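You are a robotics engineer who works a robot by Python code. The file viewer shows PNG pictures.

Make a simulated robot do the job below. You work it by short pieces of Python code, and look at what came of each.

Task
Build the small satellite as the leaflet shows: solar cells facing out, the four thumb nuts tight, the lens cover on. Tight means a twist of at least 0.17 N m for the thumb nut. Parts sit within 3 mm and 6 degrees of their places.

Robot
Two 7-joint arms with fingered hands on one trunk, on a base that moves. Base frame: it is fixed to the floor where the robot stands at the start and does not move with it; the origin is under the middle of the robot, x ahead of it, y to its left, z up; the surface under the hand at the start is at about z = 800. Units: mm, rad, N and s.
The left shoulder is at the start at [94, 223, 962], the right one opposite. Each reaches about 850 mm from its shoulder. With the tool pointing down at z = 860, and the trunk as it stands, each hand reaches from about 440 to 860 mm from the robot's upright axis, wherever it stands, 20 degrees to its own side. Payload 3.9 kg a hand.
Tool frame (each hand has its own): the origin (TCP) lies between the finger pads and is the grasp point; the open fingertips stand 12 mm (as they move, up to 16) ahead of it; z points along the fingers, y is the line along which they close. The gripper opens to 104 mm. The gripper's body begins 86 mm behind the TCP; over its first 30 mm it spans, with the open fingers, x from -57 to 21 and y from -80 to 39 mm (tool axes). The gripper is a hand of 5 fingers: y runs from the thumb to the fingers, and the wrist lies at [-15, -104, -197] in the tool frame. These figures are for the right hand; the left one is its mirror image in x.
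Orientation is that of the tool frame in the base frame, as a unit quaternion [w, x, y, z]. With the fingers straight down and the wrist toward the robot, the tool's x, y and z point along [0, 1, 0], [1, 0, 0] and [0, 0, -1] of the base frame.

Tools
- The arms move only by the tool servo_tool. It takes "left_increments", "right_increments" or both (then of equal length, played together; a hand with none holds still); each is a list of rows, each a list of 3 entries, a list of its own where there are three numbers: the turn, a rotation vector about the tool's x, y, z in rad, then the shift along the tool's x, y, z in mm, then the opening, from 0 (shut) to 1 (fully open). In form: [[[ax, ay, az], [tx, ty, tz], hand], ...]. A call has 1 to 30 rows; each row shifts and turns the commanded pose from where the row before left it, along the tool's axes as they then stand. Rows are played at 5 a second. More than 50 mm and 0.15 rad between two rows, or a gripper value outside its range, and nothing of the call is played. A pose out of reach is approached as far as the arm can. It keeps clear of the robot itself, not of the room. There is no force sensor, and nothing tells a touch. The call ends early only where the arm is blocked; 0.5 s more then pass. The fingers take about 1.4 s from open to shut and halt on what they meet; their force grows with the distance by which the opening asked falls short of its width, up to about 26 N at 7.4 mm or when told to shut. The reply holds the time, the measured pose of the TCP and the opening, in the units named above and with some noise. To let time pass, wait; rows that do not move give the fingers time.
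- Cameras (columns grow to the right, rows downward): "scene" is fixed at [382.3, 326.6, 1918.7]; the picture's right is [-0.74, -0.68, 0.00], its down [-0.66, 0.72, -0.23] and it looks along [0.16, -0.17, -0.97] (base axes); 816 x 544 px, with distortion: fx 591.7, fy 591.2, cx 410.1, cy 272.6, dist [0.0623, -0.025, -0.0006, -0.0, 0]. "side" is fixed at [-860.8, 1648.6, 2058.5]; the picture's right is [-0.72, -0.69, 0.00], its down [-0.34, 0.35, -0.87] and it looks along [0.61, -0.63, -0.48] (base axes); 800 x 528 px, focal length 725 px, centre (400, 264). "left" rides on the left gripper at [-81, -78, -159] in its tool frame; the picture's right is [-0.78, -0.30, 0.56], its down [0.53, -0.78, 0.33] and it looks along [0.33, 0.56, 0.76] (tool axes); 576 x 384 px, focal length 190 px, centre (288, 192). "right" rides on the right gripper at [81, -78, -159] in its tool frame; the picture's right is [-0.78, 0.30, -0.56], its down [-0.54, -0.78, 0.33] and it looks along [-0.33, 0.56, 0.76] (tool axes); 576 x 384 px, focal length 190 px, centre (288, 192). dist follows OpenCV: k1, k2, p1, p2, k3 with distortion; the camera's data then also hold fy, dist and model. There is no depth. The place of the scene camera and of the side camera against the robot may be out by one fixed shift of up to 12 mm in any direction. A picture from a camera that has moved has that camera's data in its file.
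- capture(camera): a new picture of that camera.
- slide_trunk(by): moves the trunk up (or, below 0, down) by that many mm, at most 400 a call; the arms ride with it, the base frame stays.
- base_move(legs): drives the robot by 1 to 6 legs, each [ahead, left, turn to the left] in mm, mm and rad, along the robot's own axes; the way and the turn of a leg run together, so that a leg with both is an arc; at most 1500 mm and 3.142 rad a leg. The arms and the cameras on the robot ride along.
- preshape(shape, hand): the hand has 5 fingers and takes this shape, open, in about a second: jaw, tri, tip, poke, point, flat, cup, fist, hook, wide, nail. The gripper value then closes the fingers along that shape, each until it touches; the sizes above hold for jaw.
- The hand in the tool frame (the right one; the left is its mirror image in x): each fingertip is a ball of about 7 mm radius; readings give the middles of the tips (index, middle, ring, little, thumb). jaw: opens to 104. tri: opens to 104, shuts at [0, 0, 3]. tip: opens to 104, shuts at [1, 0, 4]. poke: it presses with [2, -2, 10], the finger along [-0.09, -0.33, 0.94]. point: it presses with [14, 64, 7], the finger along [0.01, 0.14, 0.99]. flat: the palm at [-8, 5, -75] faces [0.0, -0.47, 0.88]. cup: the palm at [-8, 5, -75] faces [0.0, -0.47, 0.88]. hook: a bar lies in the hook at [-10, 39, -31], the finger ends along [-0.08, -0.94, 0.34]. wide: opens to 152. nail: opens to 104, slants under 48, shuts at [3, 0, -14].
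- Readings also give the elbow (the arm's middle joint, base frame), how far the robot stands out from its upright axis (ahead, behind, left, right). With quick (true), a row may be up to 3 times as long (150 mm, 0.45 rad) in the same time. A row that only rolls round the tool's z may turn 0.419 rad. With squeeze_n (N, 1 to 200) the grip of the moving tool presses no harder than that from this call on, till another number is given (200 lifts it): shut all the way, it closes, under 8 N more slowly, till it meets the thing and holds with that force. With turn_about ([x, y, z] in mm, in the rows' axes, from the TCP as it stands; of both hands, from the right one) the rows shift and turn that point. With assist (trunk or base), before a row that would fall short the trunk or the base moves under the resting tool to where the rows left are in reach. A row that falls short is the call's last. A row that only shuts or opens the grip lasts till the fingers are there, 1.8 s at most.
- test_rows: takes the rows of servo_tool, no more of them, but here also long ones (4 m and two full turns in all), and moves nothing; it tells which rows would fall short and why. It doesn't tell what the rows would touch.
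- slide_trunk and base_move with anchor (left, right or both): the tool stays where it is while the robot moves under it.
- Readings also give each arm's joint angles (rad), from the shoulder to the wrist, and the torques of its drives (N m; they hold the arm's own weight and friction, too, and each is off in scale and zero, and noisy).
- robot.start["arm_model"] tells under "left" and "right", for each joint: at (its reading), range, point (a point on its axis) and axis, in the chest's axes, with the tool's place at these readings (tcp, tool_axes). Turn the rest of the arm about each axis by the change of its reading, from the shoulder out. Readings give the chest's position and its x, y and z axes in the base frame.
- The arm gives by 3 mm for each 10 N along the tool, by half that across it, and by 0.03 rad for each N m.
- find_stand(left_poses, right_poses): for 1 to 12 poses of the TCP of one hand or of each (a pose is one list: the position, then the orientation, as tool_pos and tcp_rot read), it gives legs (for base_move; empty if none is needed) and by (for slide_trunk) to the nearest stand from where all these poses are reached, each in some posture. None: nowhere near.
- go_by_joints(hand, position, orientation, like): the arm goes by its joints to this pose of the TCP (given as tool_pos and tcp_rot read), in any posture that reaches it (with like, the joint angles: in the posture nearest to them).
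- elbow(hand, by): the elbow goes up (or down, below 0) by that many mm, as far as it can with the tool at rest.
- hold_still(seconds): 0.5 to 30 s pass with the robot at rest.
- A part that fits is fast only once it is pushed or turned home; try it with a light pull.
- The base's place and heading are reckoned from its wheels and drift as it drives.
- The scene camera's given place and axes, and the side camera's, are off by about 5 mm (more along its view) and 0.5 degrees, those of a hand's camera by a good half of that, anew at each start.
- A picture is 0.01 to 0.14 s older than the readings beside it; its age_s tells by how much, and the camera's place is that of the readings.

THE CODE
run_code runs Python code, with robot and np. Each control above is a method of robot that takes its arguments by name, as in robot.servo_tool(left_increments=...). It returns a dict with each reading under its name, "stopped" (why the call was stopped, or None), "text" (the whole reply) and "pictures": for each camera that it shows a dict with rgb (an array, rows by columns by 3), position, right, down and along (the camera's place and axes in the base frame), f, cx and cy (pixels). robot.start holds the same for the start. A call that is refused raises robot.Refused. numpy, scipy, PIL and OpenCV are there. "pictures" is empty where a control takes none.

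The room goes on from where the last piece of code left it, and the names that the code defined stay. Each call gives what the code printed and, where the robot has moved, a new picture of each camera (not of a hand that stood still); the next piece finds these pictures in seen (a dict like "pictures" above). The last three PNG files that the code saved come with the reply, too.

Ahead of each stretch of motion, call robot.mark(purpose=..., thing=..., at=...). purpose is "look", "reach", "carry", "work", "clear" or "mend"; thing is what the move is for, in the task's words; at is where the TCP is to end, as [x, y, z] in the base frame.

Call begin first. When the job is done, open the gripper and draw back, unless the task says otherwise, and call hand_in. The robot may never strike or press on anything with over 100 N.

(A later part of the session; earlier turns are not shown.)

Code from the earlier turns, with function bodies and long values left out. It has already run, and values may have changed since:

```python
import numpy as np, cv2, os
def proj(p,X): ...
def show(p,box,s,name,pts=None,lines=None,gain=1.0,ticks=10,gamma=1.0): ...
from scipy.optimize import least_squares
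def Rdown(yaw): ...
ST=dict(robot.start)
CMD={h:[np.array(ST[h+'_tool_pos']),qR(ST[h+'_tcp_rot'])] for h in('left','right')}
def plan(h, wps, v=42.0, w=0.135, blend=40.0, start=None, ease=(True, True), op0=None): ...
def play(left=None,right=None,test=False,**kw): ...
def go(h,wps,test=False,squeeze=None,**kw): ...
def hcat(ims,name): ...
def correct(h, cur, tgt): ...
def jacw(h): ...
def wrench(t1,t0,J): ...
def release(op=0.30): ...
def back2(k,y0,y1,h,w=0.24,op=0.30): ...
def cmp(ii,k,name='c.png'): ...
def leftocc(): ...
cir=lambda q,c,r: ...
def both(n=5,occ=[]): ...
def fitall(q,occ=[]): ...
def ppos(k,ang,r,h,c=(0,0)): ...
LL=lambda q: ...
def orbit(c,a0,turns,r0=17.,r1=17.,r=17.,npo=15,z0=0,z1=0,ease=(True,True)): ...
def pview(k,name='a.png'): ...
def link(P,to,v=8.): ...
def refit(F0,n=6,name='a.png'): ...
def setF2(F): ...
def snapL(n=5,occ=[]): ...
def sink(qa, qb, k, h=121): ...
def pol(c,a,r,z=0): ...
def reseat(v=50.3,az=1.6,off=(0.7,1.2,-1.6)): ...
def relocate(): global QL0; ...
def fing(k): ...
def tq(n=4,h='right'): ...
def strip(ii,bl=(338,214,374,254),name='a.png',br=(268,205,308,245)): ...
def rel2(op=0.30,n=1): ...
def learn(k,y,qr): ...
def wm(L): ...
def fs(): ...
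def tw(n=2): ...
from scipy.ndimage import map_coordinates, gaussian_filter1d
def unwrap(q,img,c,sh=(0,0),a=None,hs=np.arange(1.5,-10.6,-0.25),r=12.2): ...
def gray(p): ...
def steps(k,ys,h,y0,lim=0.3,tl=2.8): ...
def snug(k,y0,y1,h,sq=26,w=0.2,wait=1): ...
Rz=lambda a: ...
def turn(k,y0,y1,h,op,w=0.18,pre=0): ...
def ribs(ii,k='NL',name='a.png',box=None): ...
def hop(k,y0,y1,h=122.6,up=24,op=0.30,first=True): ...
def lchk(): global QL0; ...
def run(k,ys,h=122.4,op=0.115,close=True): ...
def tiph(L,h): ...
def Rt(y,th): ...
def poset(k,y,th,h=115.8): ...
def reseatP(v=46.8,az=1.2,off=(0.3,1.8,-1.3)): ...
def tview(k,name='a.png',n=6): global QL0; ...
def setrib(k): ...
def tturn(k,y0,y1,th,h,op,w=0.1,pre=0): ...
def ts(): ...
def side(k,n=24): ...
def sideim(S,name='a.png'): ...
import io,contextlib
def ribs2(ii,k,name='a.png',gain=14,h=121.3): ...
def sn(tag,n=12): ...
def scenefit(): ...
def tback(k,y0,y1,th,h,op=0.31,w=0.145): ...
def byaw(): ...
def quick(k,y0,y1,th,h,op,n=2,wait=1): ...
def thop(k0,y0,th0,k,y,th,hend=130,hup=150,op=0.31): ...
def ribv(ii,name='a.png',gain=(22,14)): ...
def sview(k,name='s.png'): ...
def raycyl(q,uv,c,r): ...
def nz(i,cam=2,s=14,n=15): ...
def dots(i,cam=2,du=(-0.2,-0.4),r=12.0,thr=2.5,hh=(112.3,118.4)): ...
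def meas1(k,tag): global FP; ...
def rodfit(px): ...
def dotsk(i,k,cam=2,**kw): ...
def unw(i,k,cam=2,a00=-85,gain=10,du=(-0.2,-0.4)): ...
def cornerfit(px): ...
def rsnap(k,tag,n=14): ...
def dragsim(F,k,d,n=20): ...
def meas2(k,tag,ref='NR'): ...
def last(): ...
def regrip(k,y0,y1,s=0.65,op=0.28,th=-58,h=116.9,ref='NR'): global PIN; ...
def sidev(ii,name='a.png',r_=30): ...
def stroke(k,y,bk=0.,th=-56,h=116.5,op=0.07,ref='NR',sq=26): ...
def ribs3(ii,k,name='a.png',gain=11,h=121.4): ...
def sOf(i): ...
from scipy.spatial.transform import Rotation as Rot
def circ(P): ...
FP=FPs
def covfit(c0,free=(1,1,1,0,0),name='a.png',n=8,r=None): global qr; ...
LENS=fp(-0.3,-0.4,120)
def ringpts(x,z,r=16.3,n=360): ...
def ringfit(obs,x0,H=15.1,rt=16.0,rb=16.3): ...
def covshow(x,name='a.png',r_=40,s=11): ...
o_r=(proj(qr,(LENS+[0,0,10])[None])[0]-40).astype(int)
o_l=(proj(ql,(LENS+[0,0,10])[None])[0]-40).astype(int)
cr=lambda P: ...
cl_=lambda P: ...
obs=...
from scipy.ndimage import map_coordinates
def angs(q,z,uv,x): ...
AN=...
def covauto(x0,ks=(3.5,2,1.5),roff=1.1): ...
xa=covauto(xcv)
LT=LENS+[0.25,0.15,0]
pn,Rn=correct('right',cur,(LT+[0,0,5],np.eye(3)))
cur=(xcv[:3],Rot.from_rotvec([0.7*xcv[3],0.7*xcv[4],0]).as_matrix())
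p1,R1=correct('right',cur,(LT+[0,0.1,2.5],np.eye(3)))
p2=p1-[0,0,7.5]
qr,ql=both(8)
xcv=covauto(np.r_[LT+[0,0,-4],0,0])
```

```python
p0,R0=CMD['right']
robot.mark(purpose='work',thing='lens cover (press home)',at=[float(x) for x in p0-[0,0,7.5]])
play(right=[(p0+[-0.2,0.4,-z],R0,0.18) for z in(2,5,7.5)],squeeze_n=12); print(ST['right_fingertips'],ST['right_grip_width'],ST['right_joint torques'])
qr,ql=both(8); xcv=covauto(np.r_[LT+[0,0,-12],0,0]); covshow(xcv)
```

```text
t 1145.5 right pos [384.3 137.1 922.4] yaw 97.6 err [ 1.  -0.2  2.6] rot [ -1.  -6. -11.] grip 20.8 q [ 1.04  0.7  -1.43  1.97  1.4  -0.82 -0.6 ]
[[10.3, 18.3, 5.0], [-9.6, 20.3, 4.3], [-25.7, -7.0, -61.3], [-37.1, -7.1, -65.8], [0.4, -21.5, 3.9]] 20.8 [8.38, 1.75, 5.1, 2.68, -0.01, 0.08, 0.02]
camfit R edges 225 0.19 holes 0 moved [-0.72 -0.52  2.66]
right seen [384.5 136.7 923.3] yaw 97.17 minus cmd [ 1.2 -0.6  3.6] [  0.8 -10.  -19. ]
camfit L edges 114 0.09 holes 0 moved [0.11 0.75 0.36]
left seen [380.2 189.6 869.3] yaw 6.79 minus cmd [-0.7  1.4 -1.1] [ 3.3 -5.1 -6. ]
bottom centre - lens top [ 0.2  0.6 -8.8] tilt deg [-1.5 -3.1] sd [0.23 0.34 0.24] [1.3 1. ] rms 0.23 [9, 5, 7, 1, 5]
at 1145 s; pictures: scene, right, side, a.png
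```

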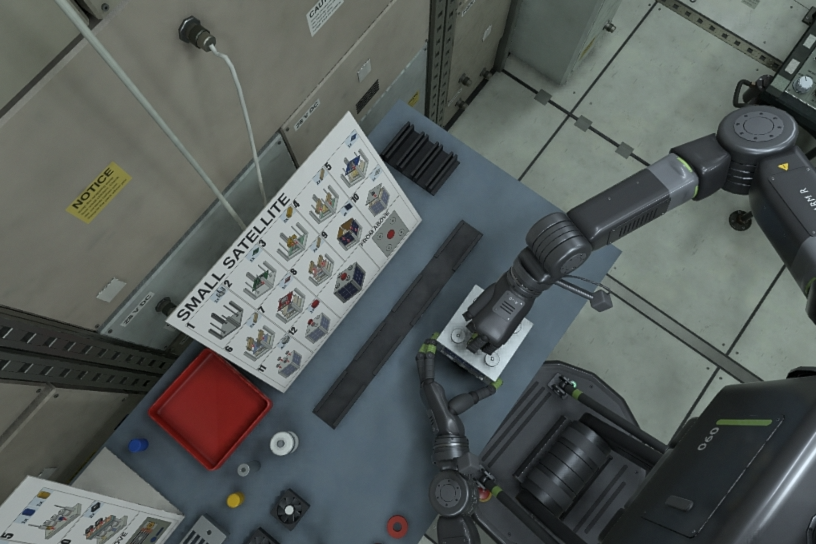

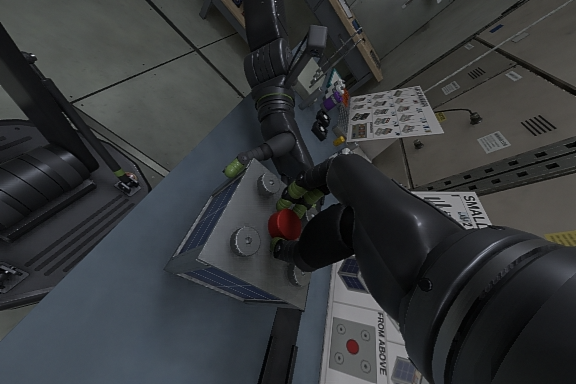

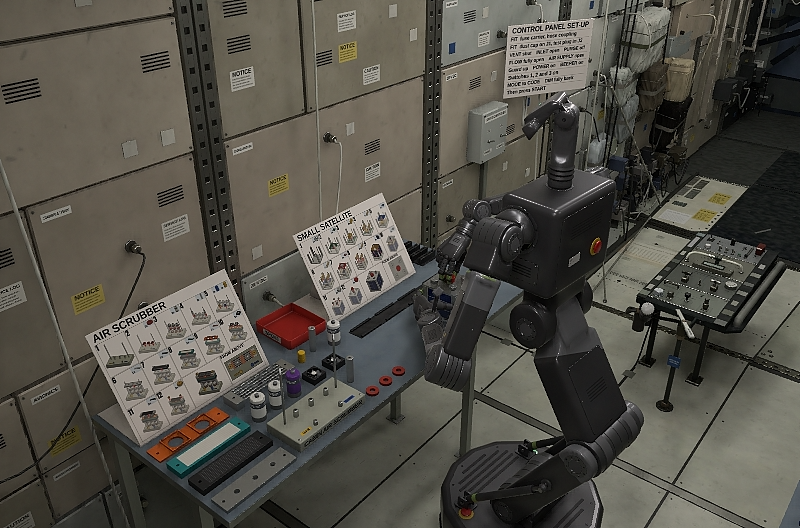

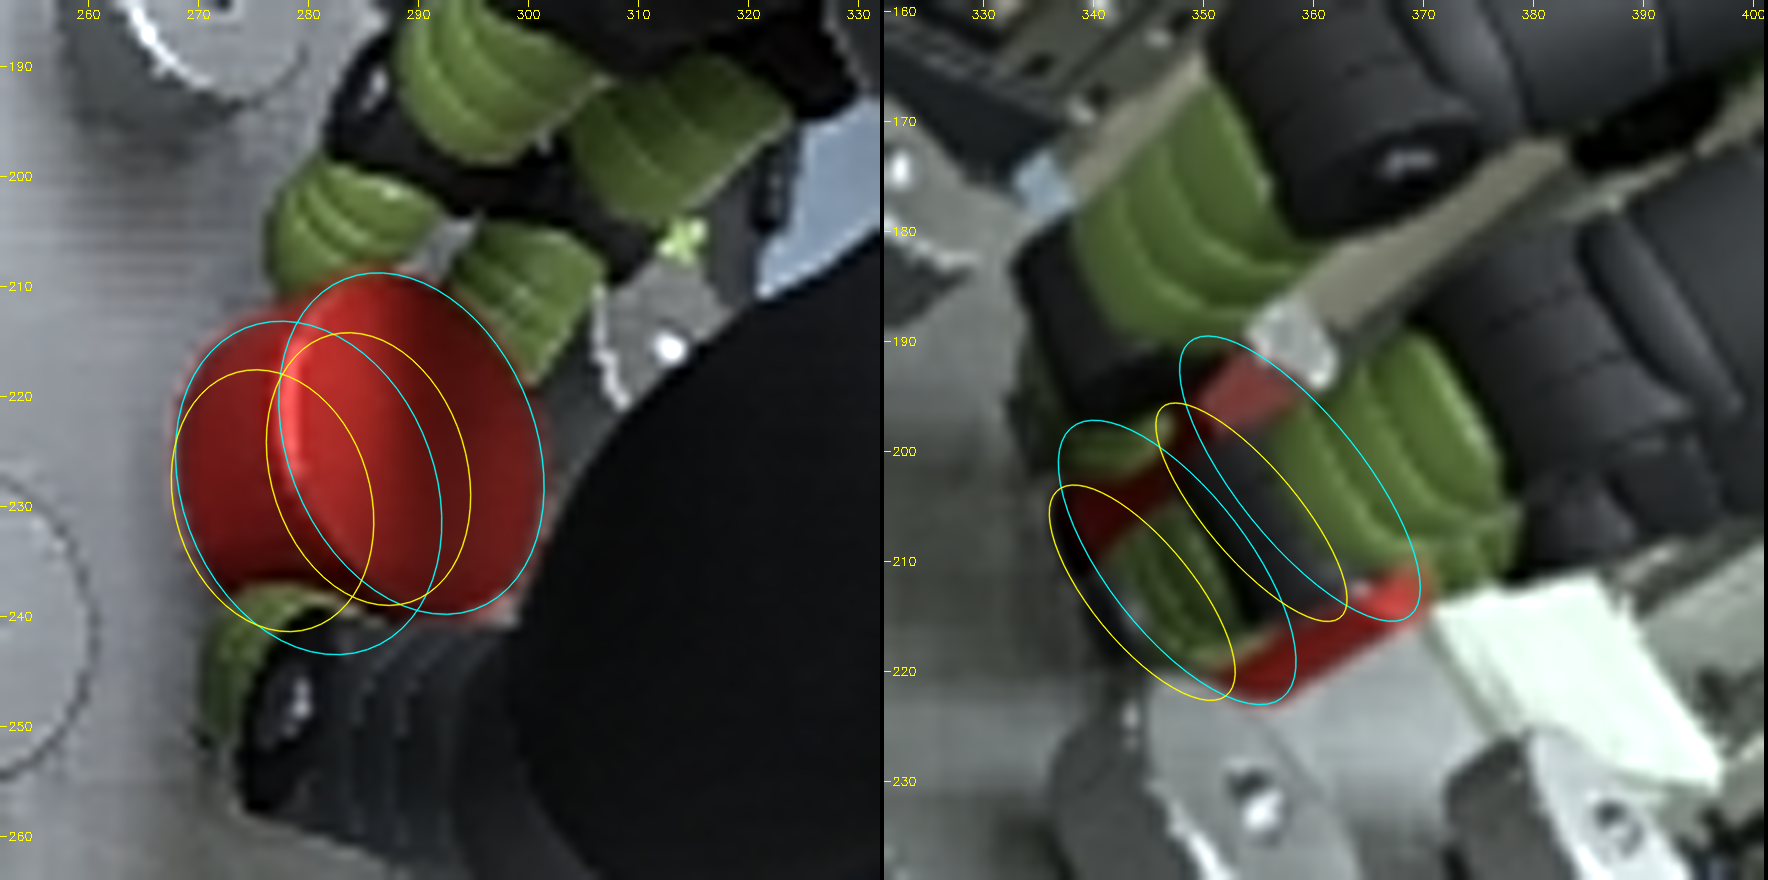

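```python
p0,R0=CMD['right']; Rv=Rdown(98); OFFL=np.array([1.5,-0.3,0.3])
ptop=lambda h:LT*[1,1,0]+[0,0,FP[0][2]+h]-Rv@[0,0.5,0]-OFFL
robot.mark(purpose='work',thing='lens cover (press home)',at=[float(x) for x in ptop(133)])
play(right=[(p0+[0,0,3],R0,0.30),(p0+[0,0,3.5],R0,0.38)],squeeze_n=12)
P=plan('right',[(ptop(146),Rv,0.36,8),(ptop(147),Rv,0.0,8)],blend=0,w=0.05)
play(right=P,squeeze_n=15); print(ST['right_fingertips'],ST['right_grip_width'],ST['right_joint torques']); T0=list(ST['right_joint torques'])
qr,ql=both(8); ims=[]
xcv=covauto(np.r_[LT+[0,0,-9],0,0]); covshow(xcv)
```

```text
t 1146.6 right pos [383.5 134.3 921.8] yaw 97.7 err [ 0.2 -3.  -1.5] rot [ 1. -6. -9.] grip 38.6 q [ 1.04  0.7  -1.43  1.97  1.4  -0.82 -0.61]
t 1154.7 right pos [386.2 136.5 945.2] yaw 97.7 err [ 1.8 -1.2 -1.3] rot [ 0. -2. -6.] grip 0.0 q [ 1.14  0.62 -1.42  1.91  1.51 -1.01 -0.53]
[[8.6, -3.7, 1.2], [-9.6, -5.6, -0.6], [-25.1, -3.6, -65.9], [-37.9, -6.6, -70.6], [-1.0, 14.2, -5.0]] 0.0 [11.15, 0.65, 9.12, 2.85, 0.34, 0.57, 0.03]
camfit R edges 248 0.2 holes 0 moved [-0.77  0.89  0.54]
right seen [386.  137.4 947.1] yaw 97.21 minus cmd [ 1.6 -0.3  0.6] [  2.8  -3.1 -13.9]
camfit L edges 119 0.1 holes 0 moved [0.28 1.04 0.1 ]
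left seen [380.4 189.7 869.3] yaw 6.73 minus cmd [-0.4  1.5 -1.2] [ 2.6 -6.8 -7.2]
bottom centre - lens top [ 0.5  0.3 -8.8] tilt deg [-1.5 -3.3] sd [0.28 0.32 0.23] [1.2 1.3] rms 0.47 [5, 5, 7, 2, 7]
at 1155 s; pictures: scene, right, side, a.png
```

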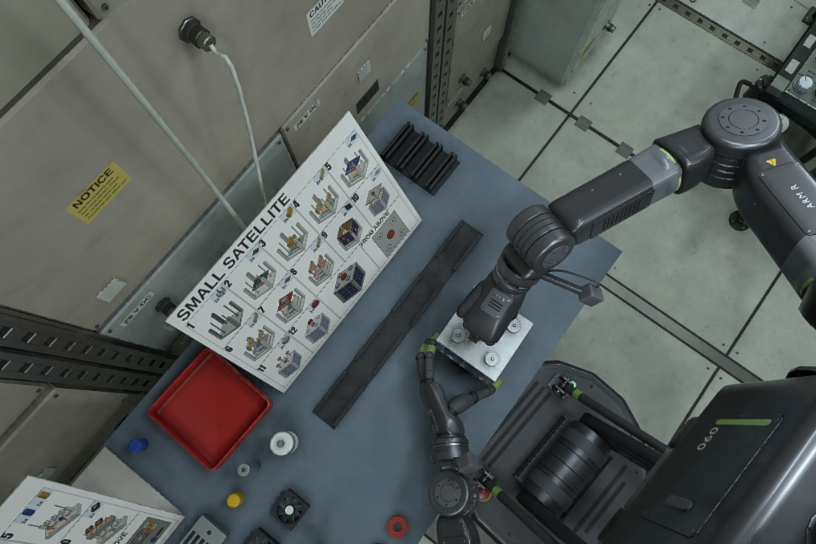

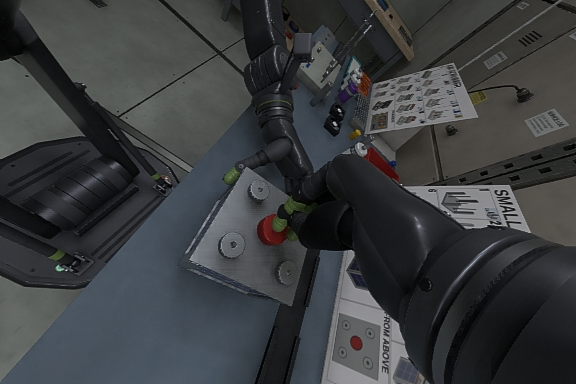

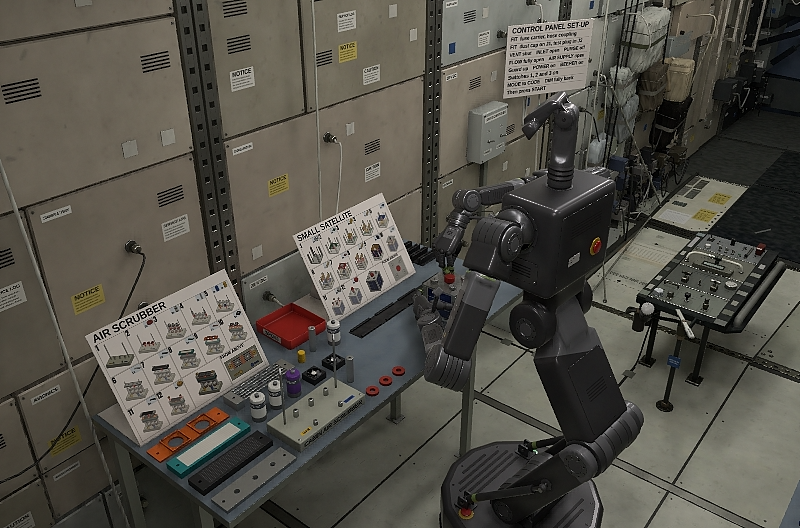

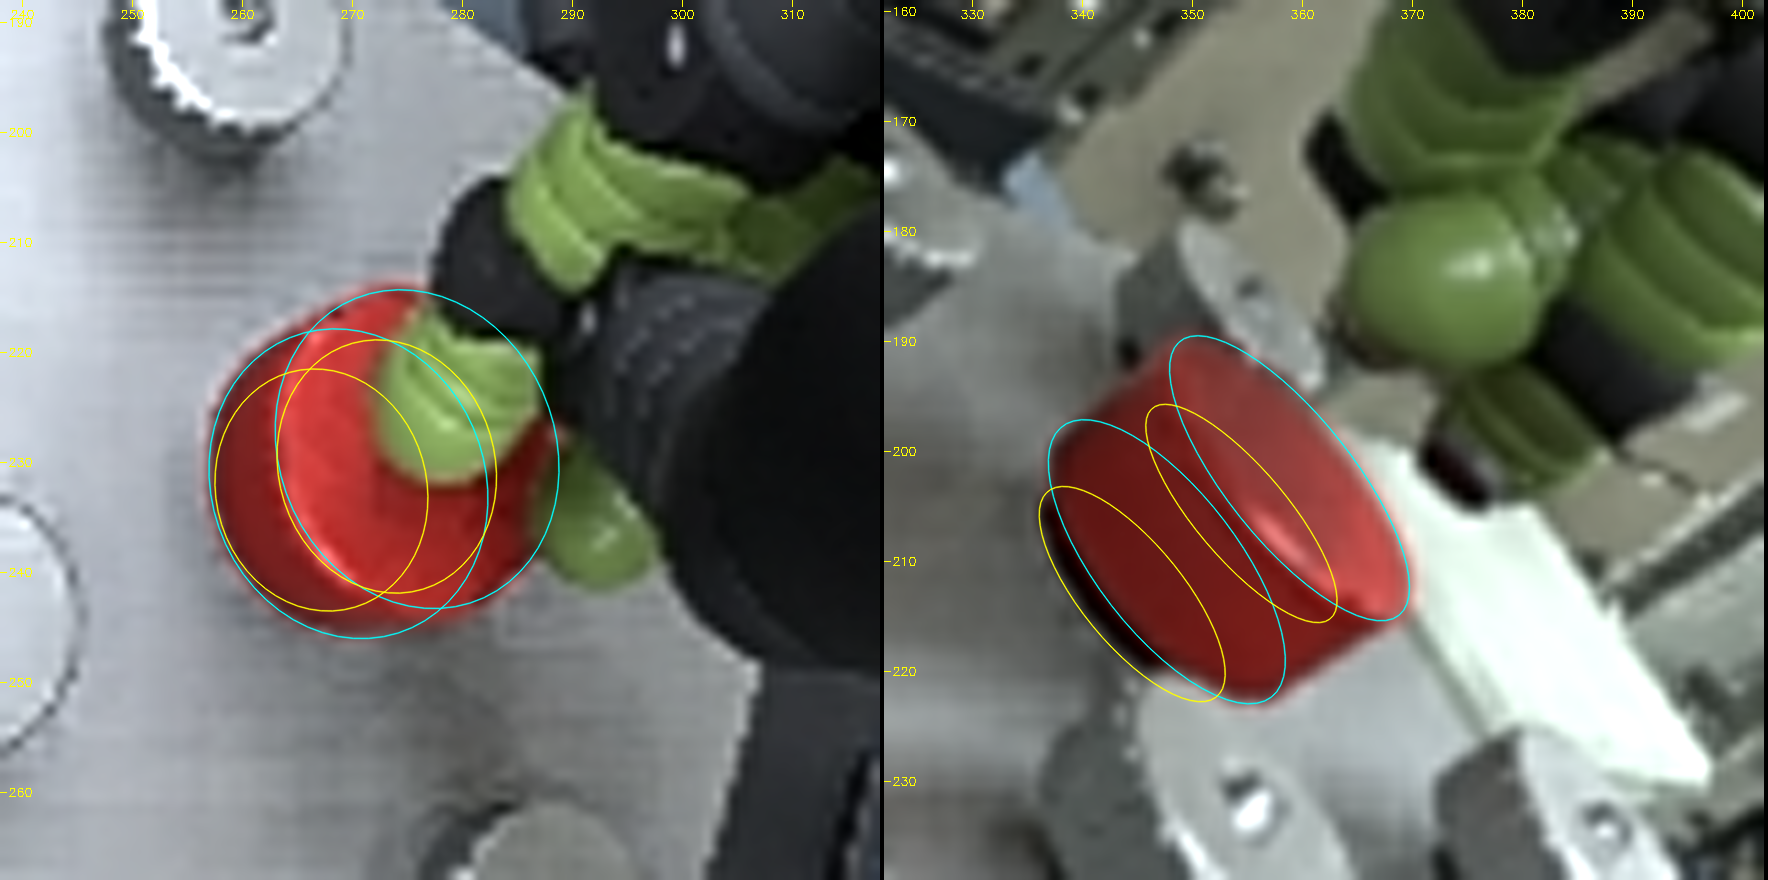

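```python
OFFL=np.array([1.5,-0.5,0.5])
play(right=[(ptop(146),Rv,0.10),(ptop(145),Rv,0.10),(ptop(144),Rv,0.10)],squeeze_n=26); print(ST['right_fingertips'],ST['right_grip_width'],ST['right_joint torques']); T0=list(ST['right_joint torques']); J0=jacw('right')
T=np.array(ST['right_fingertips'])
if T[4,1]<-4 and T[0,1]>3:
    play(right=[(ptop(h),Rv,0.10) for h in(141,138,135,132)],squeeze_n=26); print(ST['right_fingertips'],ST['right_grip_width'],ST['right_joint torques']); print(wrench(ST['right_joint torques'],T0,J0))
qr,ql=both(8); xcv=covauto(np.r_[LT+[0,0,-11],0,0]); covshow(xcv)
```

```text
t 1155.7 right pos [384.6 135.7 941.9] yaw 97.7 err [ 0.2 -2.2 -1.4] rot [ 0. -2. -6.] grip 7.9 q [ 1.14  0.62 -1.43  1.91  1.51 -1.   -0.53]
[[8.5, 11.9, 4.3], [-7.1, 12.9, 3.7], [-24.7, -7.4, -55.6], [-37.4, -8.2, -62.2], [-0.1, -12.5, 3.0]] 7.9 [11.03, 0.74, 8.98, 3.0, 0.31, 0.52, -0.02]
t 1156.7 right pos [385.3 138.3 933.9] yaw 97.8 err [0.9 0.4 2.6] rot [ 8. -5. -4.] grip 9.1 q [ 1.12  0.62 -1.43  1.9   1.5  -0.99 -0.55]
[[8.5, 11.9, 4.3], [-7.9, 10.9, 3.0], [-24.7, -7.4, -55.6], [-37.4, -8.2, -62.2], [0.2, -13.6, 2.1]] 9.1 [8.19, 3.83, 4.01, 1.11, -0.47, -0.43, -0.13]
F [  0.7  -1.  -11.5] M [ 0.076  0.001 -0.051] cw twist 0.051 +- 0.061
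[  0.68127492  -1.00311491 -11.45422841   0.07619403   0.00094096  -0.05076165]
camfit R edges 242 0.2 holes 0 moved [0.34 0.76 1.8 ]
right seen [385.1 139.  936. ] yaw 97.21 minus cmd [0.7 1.  4.7] [  8.2  -5.7 -13.8]
camfit L edges 115 0.11 holes 0 moved [ 0.46  0.92 -0.2 ]
left seen [380.4 189.4 869. ] yaw 6.65 minus cmd [-0.4  1.2 -1.4] [ 1.8 -6.7 -8.5]
bottom centre - lens top [  0.9  -0.6 -10.1] tilt deg [-4.5 -1.5] sd [0.38 0.5  0.27] [1.7 1.6] rms 0.71 [6, 5, 7, 2, 7]
at 1157 s; pictures: scene, right, side, a.png
```

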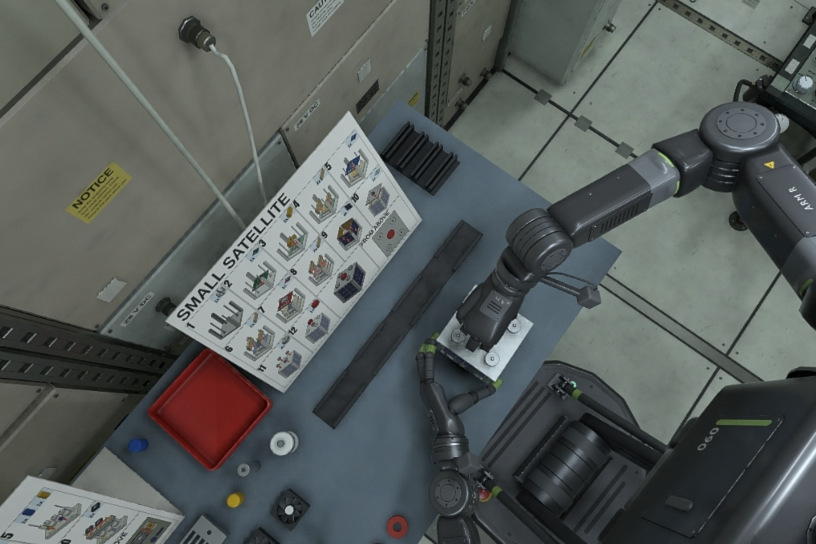

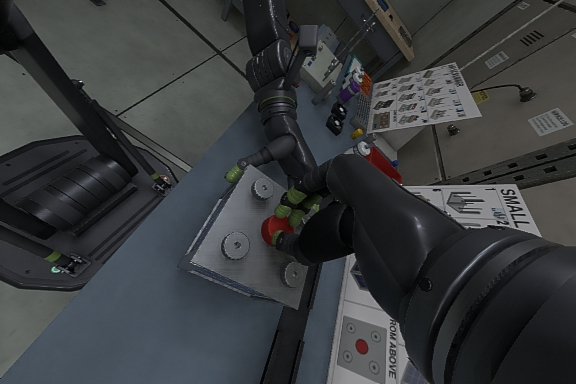

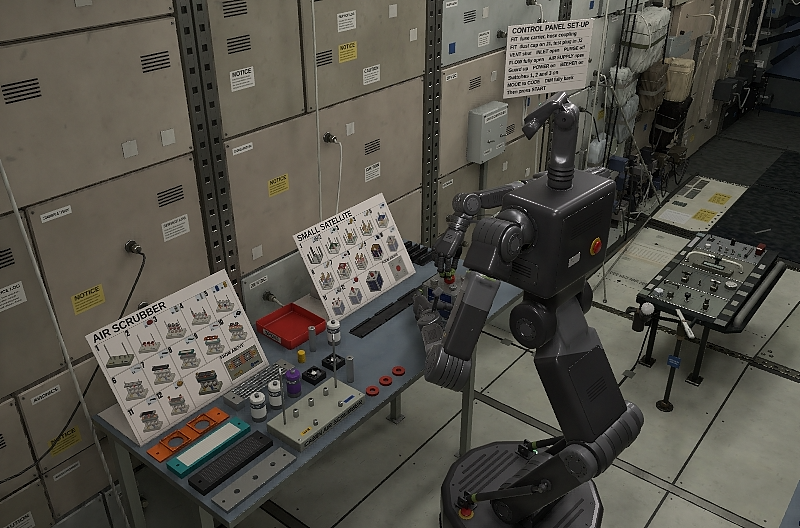

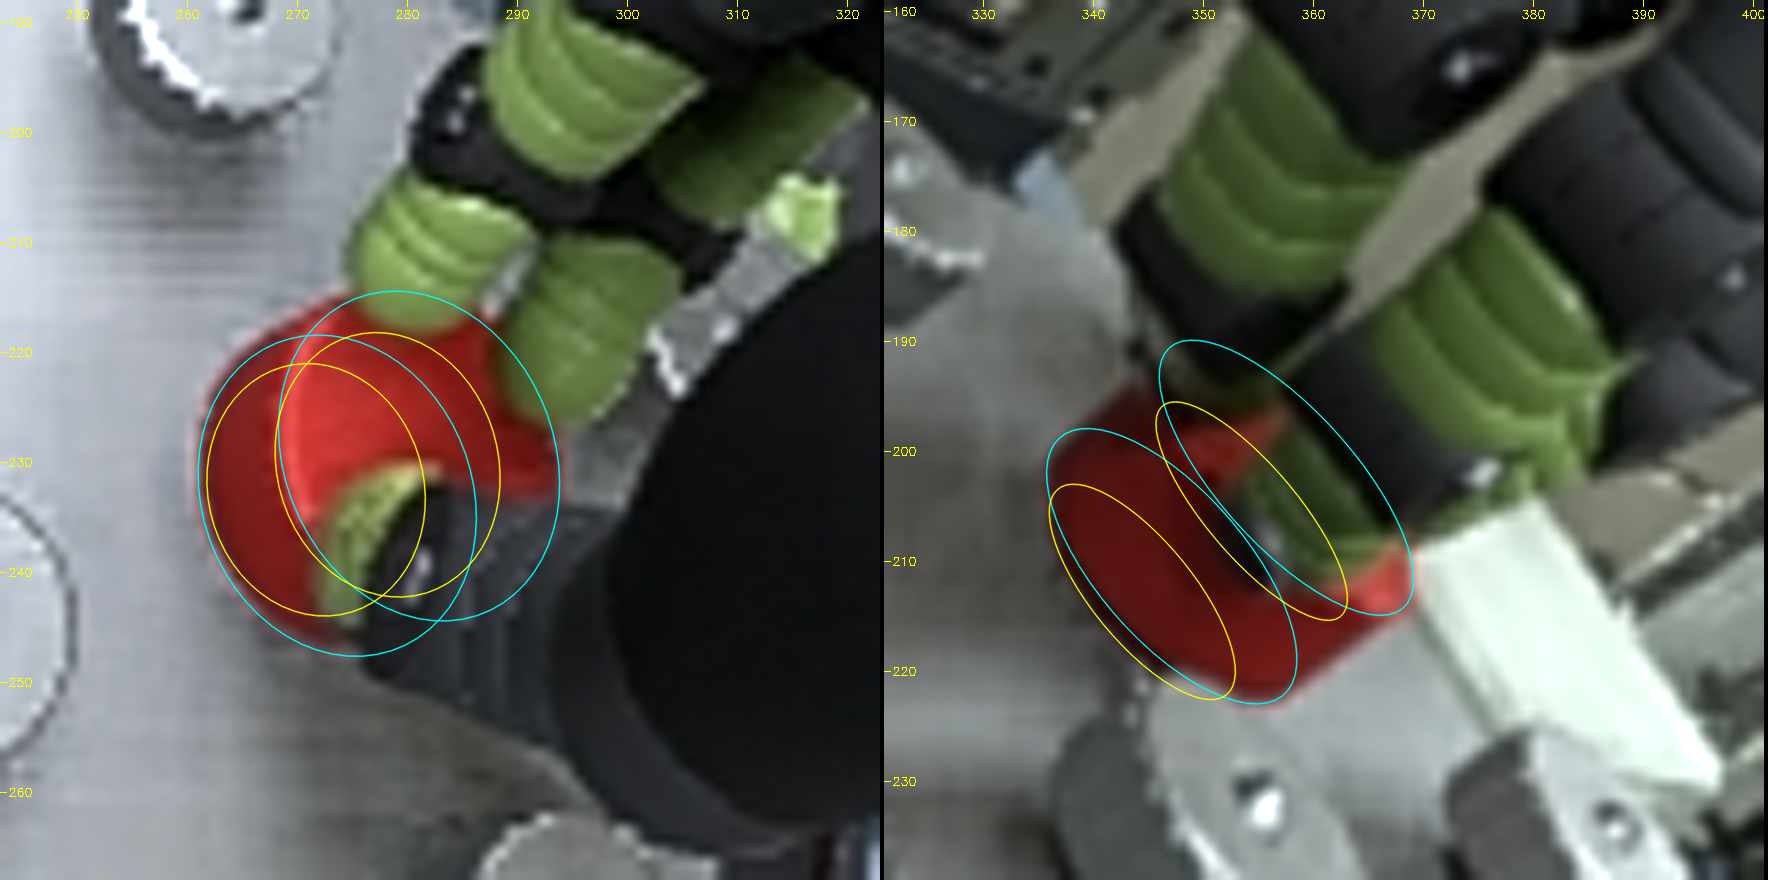

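```python
sh=np.array([0,-3.0,0])
play(right=[(ptop(132)+sh*0.7,Rv,0.10),(ptop(130)+sh,Rv,0.10),(ptop(127.5)+sh,Rv,0.10),(ptop(125.5)+sh,Rv,0.10)],squeeze_n=26); print(ST['right_fingertips'],ST['right_grip_width'],ST['right_joint torques']); wrench(ST['right_joint torques'],T0,J0)
qr,ql=both(8); xcv=covauto(np.r_[LT+[0,0,-11.5],0,0]); covshow(xcv)
```

```text
t 1158.0 right pos [384.7 137.7 933.9] yaw 97.8 err [0.3 2.8 9.1] rot [17. -9. -4.] grip 10.1 q [ 1.11  0.62 -1.43  1.9   1.5  -0.98 -0.56]
[[8.5, 11.9, 4.3], [-9.6, 11.2, 2.2], [-24.7, -7.4, -55.6], [-37.4, -8.2, -62.2], [-0.4, -15.3, 4.8]] 10.1 [5.43, 5.26, -0.63, -2.02, -1.52, -1.15, -0.21]
F [  2.9  -0.2 -24.5] M [ 0.088  0.038 -0.17 ] cw twist 0.170 +- 0.061
camfit R edges 240 0.2 holes 0 moved [-0.71  2.33  1.02]
right seen [384.9 138.9 935.6] yaw 97.07 minus cmd [ 0.5  3.9 10.8] [ 18.5  -9.4 -16.3]
camfit L edges 116 0.1 holes 0 moved [ 0.21  1.63 -0.02]
left seen [380.1 190.  869.3] yaw 6.57 minus cmd [-0.7  1.7 -1.1] [  1.9  -8.  -10. ]
bottom centre - lens top [  0.6  -0.5 -10.1] tilt deg [-2. -2.] sd [0.31 0.45 0.26] [1.4 1.5] rms 0.78 [7, 5, 7, 2, 7]
at 1158 s; pictures: scene, side, a.png
```

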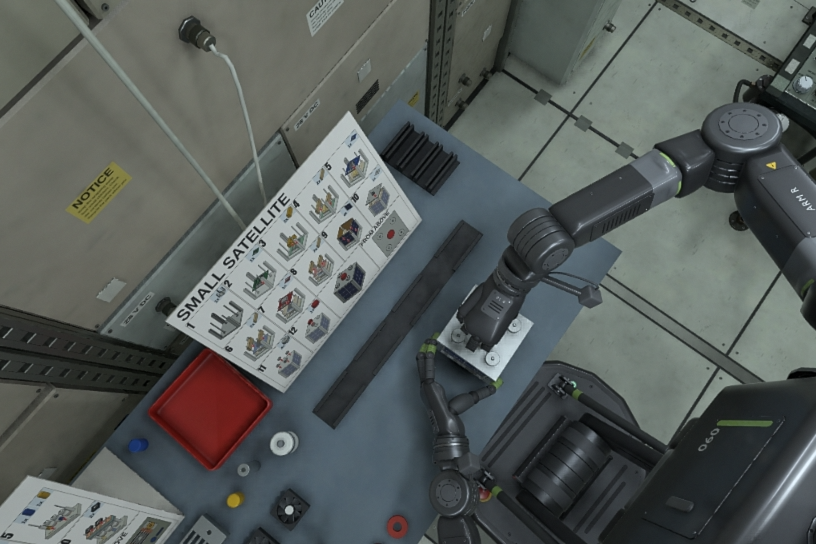

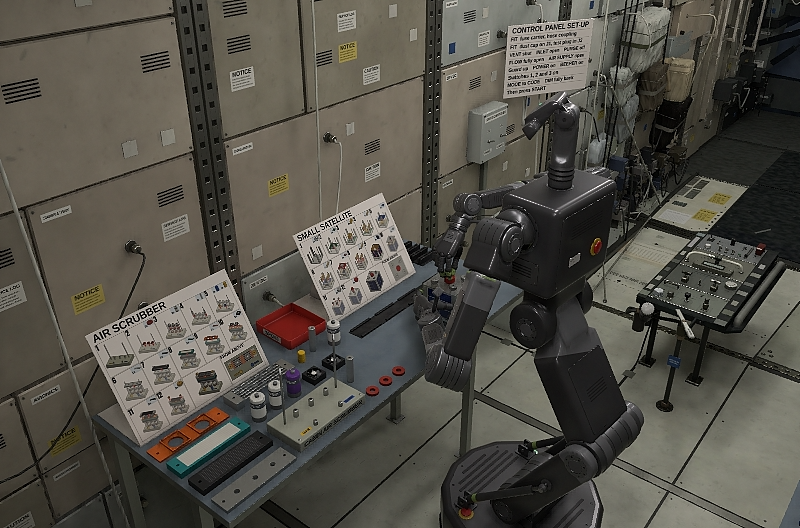

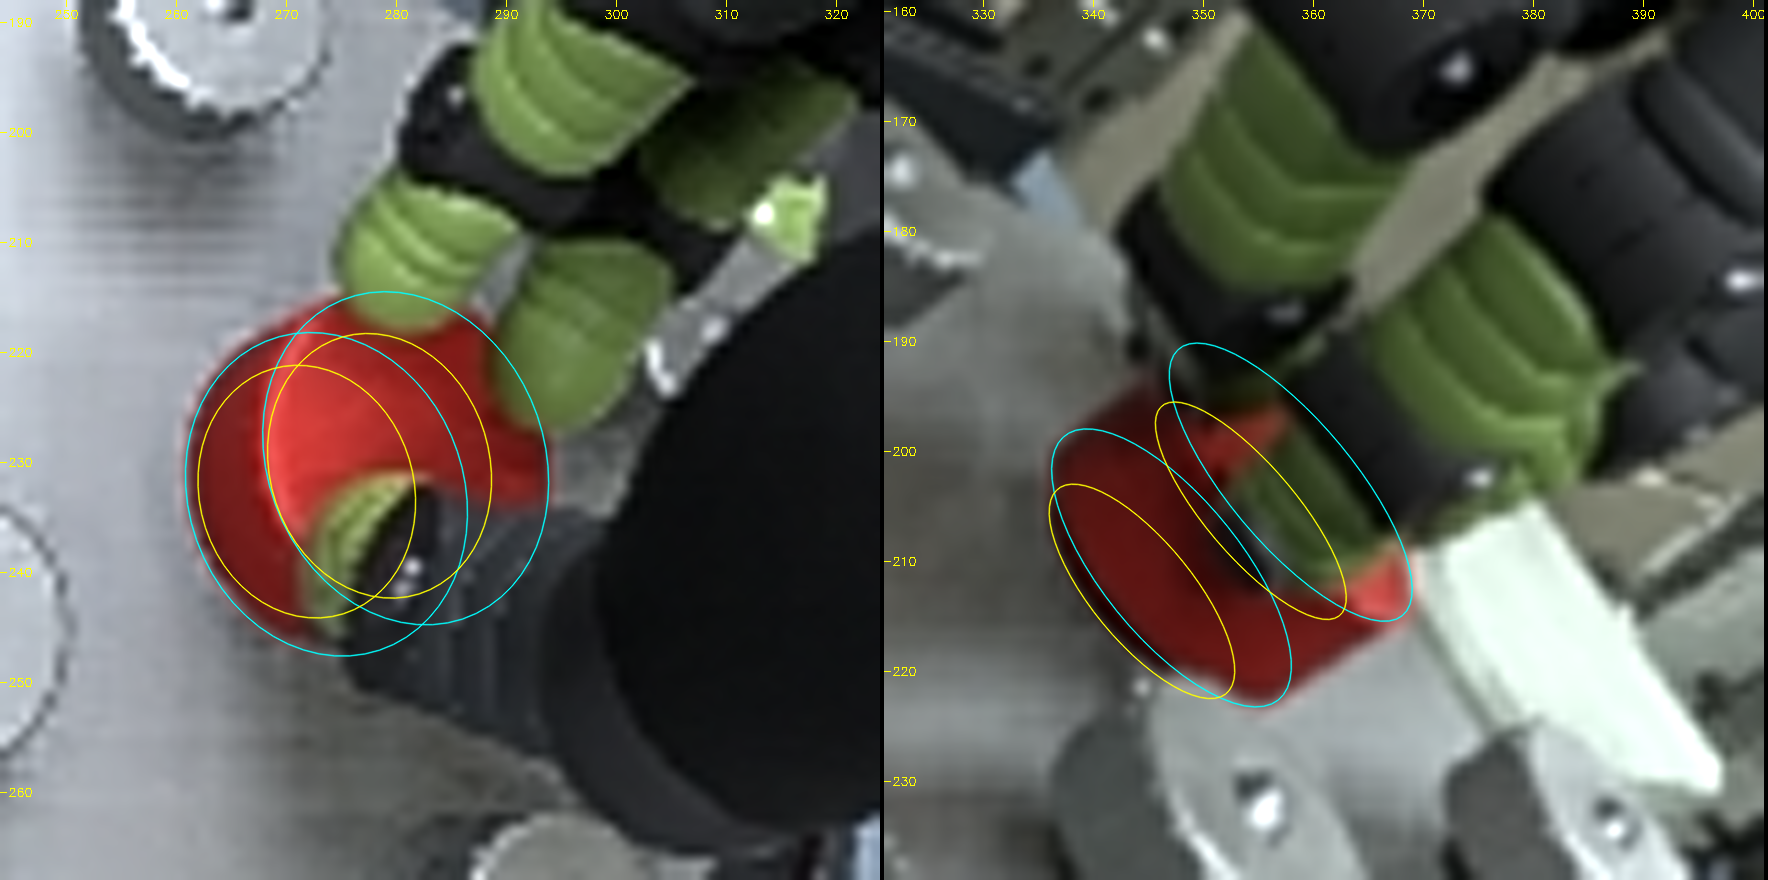

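```python
play(right=[(ptop(123.3)+sh*1.2,Rv,0.10),(ptop(121.3)+sh*1.3,Rv,0.10)],squeeze_n=26); print(ST['right_fingertips'],ST['right_grip_width'],ST['right_joint torques']); wrench(ST['right_joint torques'],T0,J0)
qr,ql=both(8); xcv=covauto(np.r_[LT+[0,0,-11],0,0]); covshow(xcv,'b.png')
play(right=[(ptop(126)+sh*0.8,Rv,0.10),(ptop(133)+sh*0.3,Rv,0.10),(ptop(139),Rv,0.10),(ptop(142),Rv,0.22),(ptop(142),Rv,0.36),(ptop(141),Rv,0.42)],squeeze_n=26)
qr,ql=both(10); xcv=covauto(xcv); covshow(xcv,'a.png')
```

```text
t 1158.6 right pos [384.5 137.3 933.7] yaw 97.8 err [ 0.1  3.3 13.1] rot [ 17. -11.  -4.] grip 10.8 q [ 1.11  0.62 -1.43  1.9   1.5  -0.98 -0.56]
[[8.5, 11.9, 4.3], [-8.9, 10.3, 1.3], [-24.7, -7.4, -55.6], [-37.4, -8.2, -62.2], [-0.4, -15.3, 4.8]] 10.8 [3.31, 5.43, -3.07, -2.41, -1.59, -1.41, -0.22]
F [  2.1   1.3 -30.6] M [ 0.114  0.043 -0.177] cw twist 0.177 +- 0.061
camfit R edges 235 0.17 holes 0 moved [-0.65  1.11  0.11]
right seen [384.9 138.7 935.4] yaw 96.93 minus cmd [ 0.5  4.6 14.8] [ 19.2 -12.8 -18.8]
camfit L edges 116 0.1 holes 0 moved [0.29 1.66 0.11]
left seen [380.1 190.  869.4] yaw 6.52 minus cmd [-0.8  1.8 -1. ] [  2.5  -7.8 -10.8]
bottom centre - lens top [  0.7  -0.6 -10.1] tilt deg [-1.8 -2.4] sd [0.37 0.5  0.27] [1.6 1.6] rms 0.75 [7, 5, 7, 2, 7]
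t 1161.1 right pos [384.6 136.8 939.5] yaw 97.7 err [ 0.2 -1.1 -0.8] rot [ 2. -4. -6.] grip 41.4 q [ 1.13  0.62 -1.42  1.91  1.5  -1.   -0.53]
camfit R edges 240 0.2 holes 0 moved [-2.17  1.32  1.21]
right seen [384.9 138.5 940.9] yaw 97.04 minus cmd [0.5 0.6 0.6] [  3.6  -4.2 -16.7]
camfit L edges 114 0.1 holes 0 moved [ 0.74  1.7  -0.03]
left seen [380.5 190.  869.2] yaw 6.61 minus cmd [-0.4  1.8 -1.3] [ 1.4 -5.6 -9.3]
bottom centre - lens top [ 0.7  0.2 -9.8] tilt deg [-0.8 -3.1] sd [0.25 0.27 0.2 ] [1.1 1.2] rms 0.30 [9, 5, 7, 2, 7]
at 1161 s; pictures: scene, right, side, b.png, a.png
```

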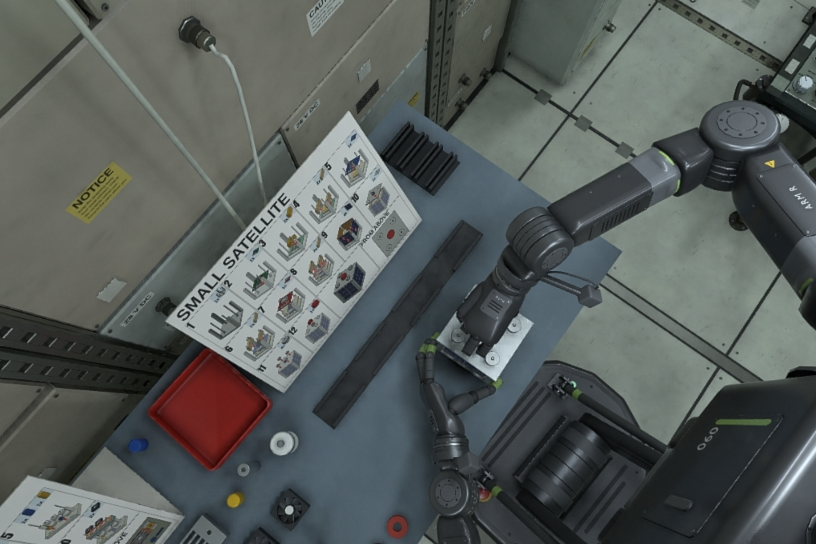

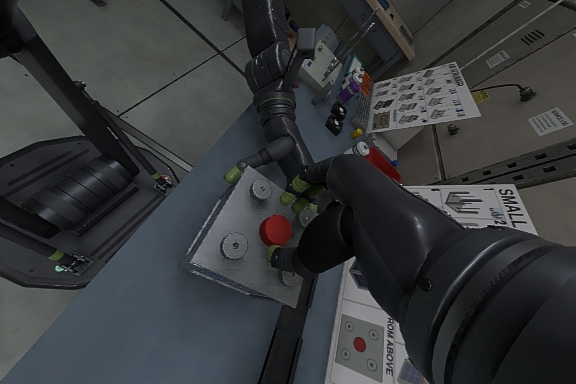

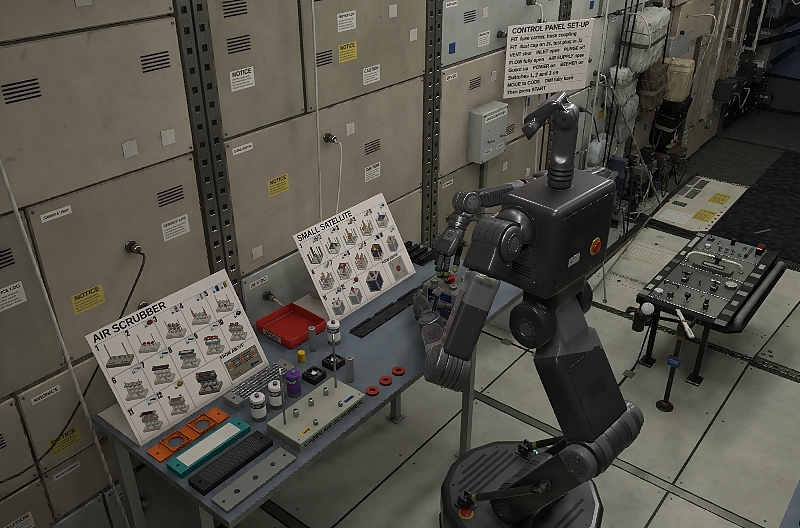

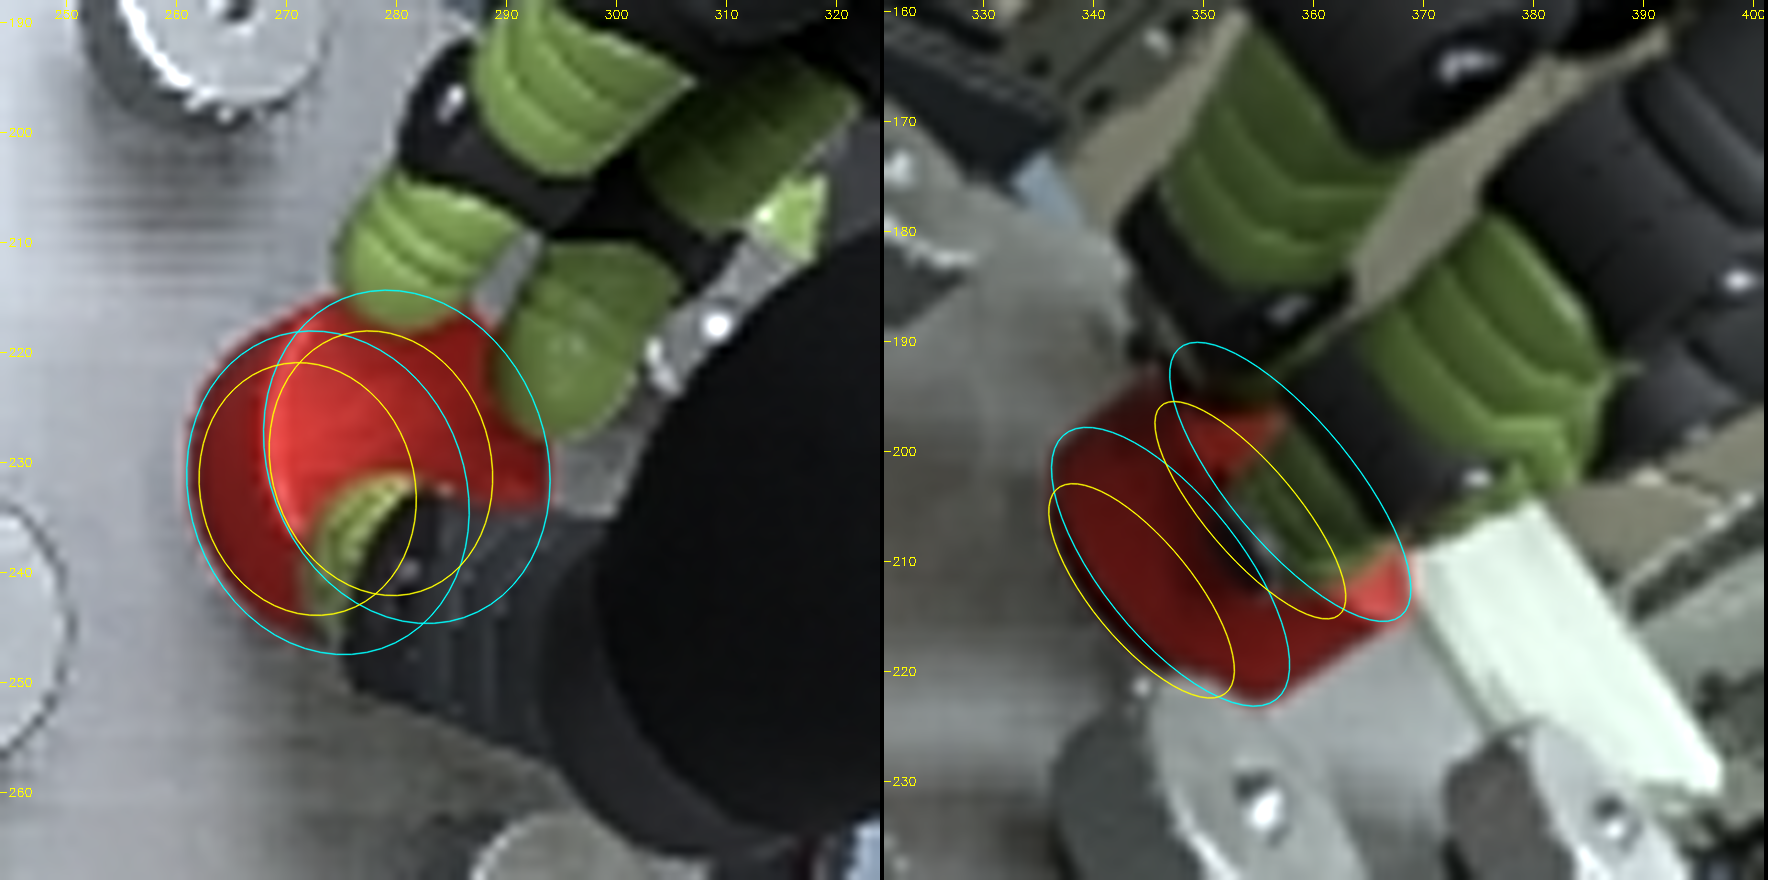

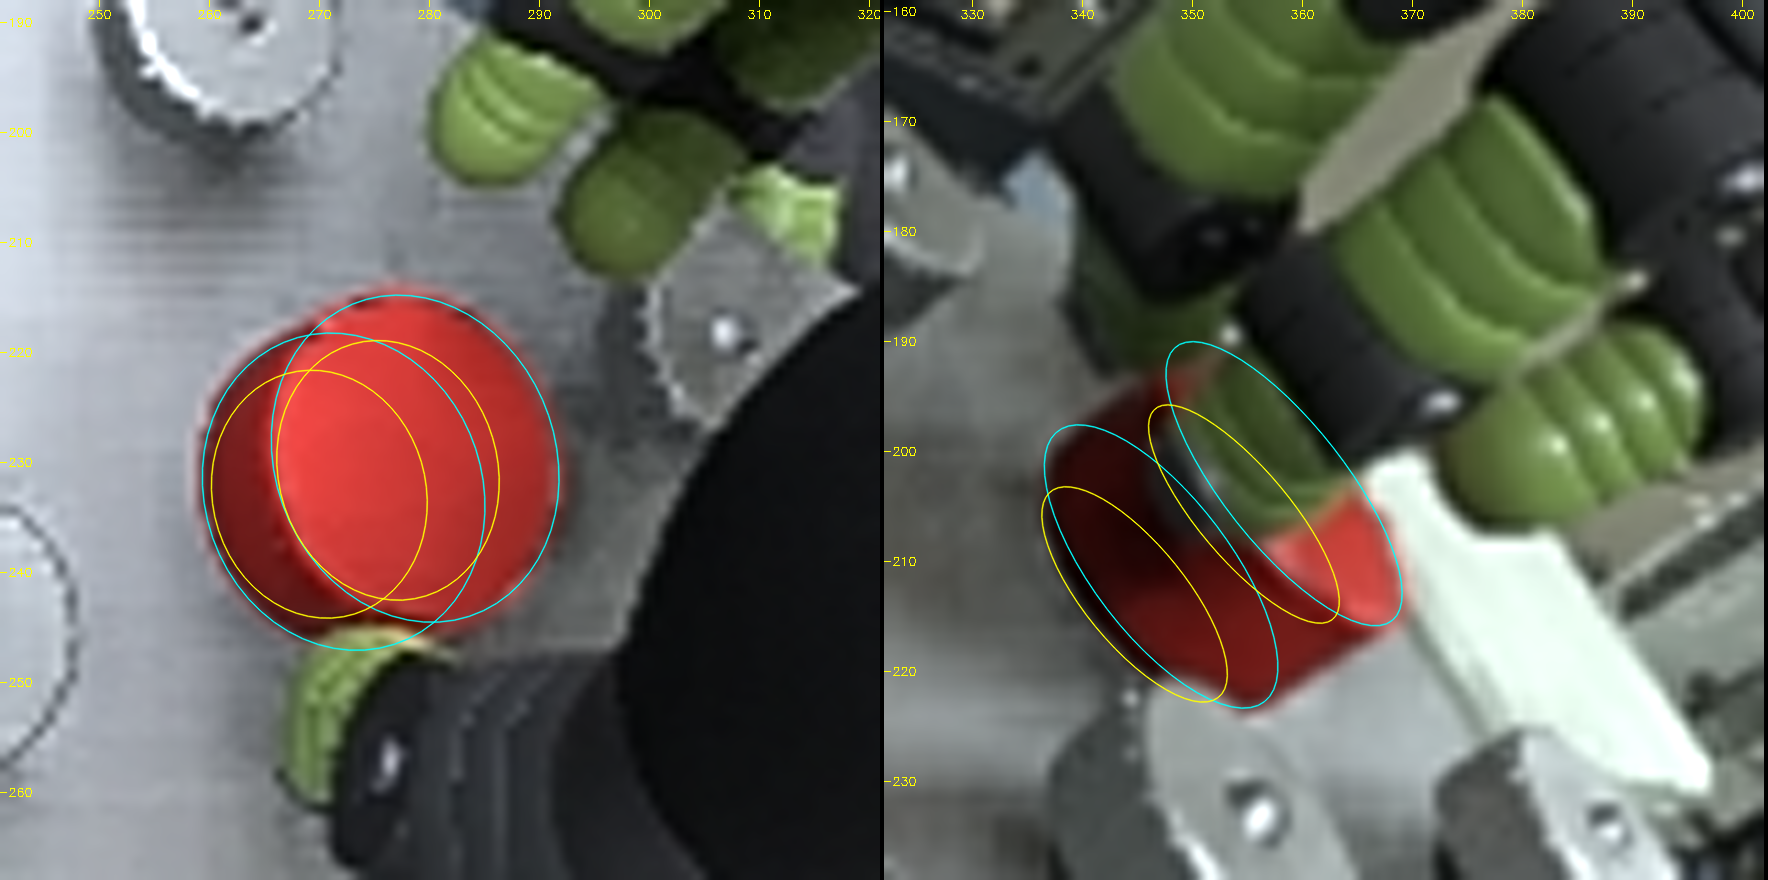

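```python
OFFL=np.array([0.7,0.0,0.5])
robot.mark(purpose='work',thing='lens cover (light pull)',at=[float(x) for x in ptop(127)])
go('right',[(ptop(124),Rv,0.42,6)],squeeze=3); T0=list(ST['right_joint torques']); J0=jacw('right')
play(right=[(ptop(124),Rv,0.2)],squeeze_n=3); print(ST['right_fingertips'],ST['right_grip_width'],circ(np.array(ST['right_fingertips'])[[0,1,4]]))
play(right=[(ptop(h),Rv,0.2) for h in(124,124,125.5,127,128)],squeeze_n=3); print(ST['right_fingertips'],ST['right_grip_width'],circ(np.array(ST['right_fingertips'])[[0,1,4]])); wrench(ST['right_joint torques'],T0,J0)
qr,ql=both(8); xcv=covauto(xcv); covshow(xcv,'a.png')
```

```text
t 1162.4 right pos [385.3 136.6 923.1] yaw 97.7 err [ 0.1 -0.8 -0.2] rot [ 0. -2. -6.] grip 41.4 q [ 1.1   0.61 -1.43  1.88  1.48 -0.98 -0.56]
t 1163.6 right pos [385.9 137.4 922.9] yaw 97.7 err [ 0.7 -0.  -0.4] rot [ 4. -4. -6.] grip 25.0 q [ 1.11  0.61 -1.45  1.88  1.49 -0.97 -0.56]
[[10.3, 17.1, 3.8], [-9.9, 18.3, 3.8], [-25.0, -6.9, -57.9], [-37.3, -8.2, -65.4], [0.4, -21.9, 2.7]] 25.0 (array([-0.89981242, -0.81350915]), np.float64(21.12651434933897))
t 1165.1 right pos [386.4 136.7 928.4] yaw 97.7 err [ 1.2 -0.7  1.1] rot [ 2. -6. -6.] grip 25.7 q [ 1.12  0.61 -1.44  1.89  1.5  -0.98 -0.55]
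[[8.6, 16.3, 3.9], [-9.1, 18.2, 3.0], [-24.8, -5.4, -60.5], [-36.9, -6.6, -67.0], [0.6, -19.7, 2.3]] 25.7 (array([-2.12378909, -0.20582465]), np.float64(19.68354387967817))
F [ 0.1  0.8 -5.6] M [-0.004  0.047 -0.042] cw twist 0.042 +- 0.061
camfit R edges 246 0.2 holes 0 moved [-0.89  1.33  1.14]
right seen [386.3 137.7 929.7] yaw 96.83 minus cmd [1.  0.3 2.4] [  4.6  -6.2 -20.4]
camfit L edges 116 0.1 holes 0 moved [ 0.85  1.71 -0.19]
left seen [380.3 189.8 869. ] yaw 6.49 minus cmd [-0.5  1.6 -1.4] [  1.3  -5.6 -11.3]
bottom centre - lens top [  0.5  -0.2 -10. ] tilt deg [-1.4 -1.8] sd [0.25 0.32 0.22] [1.2 1.3] rms 0.47 [9, 5, 7, 2, 7]
at 1165 s; pictures: scene, right, side, a.png
```

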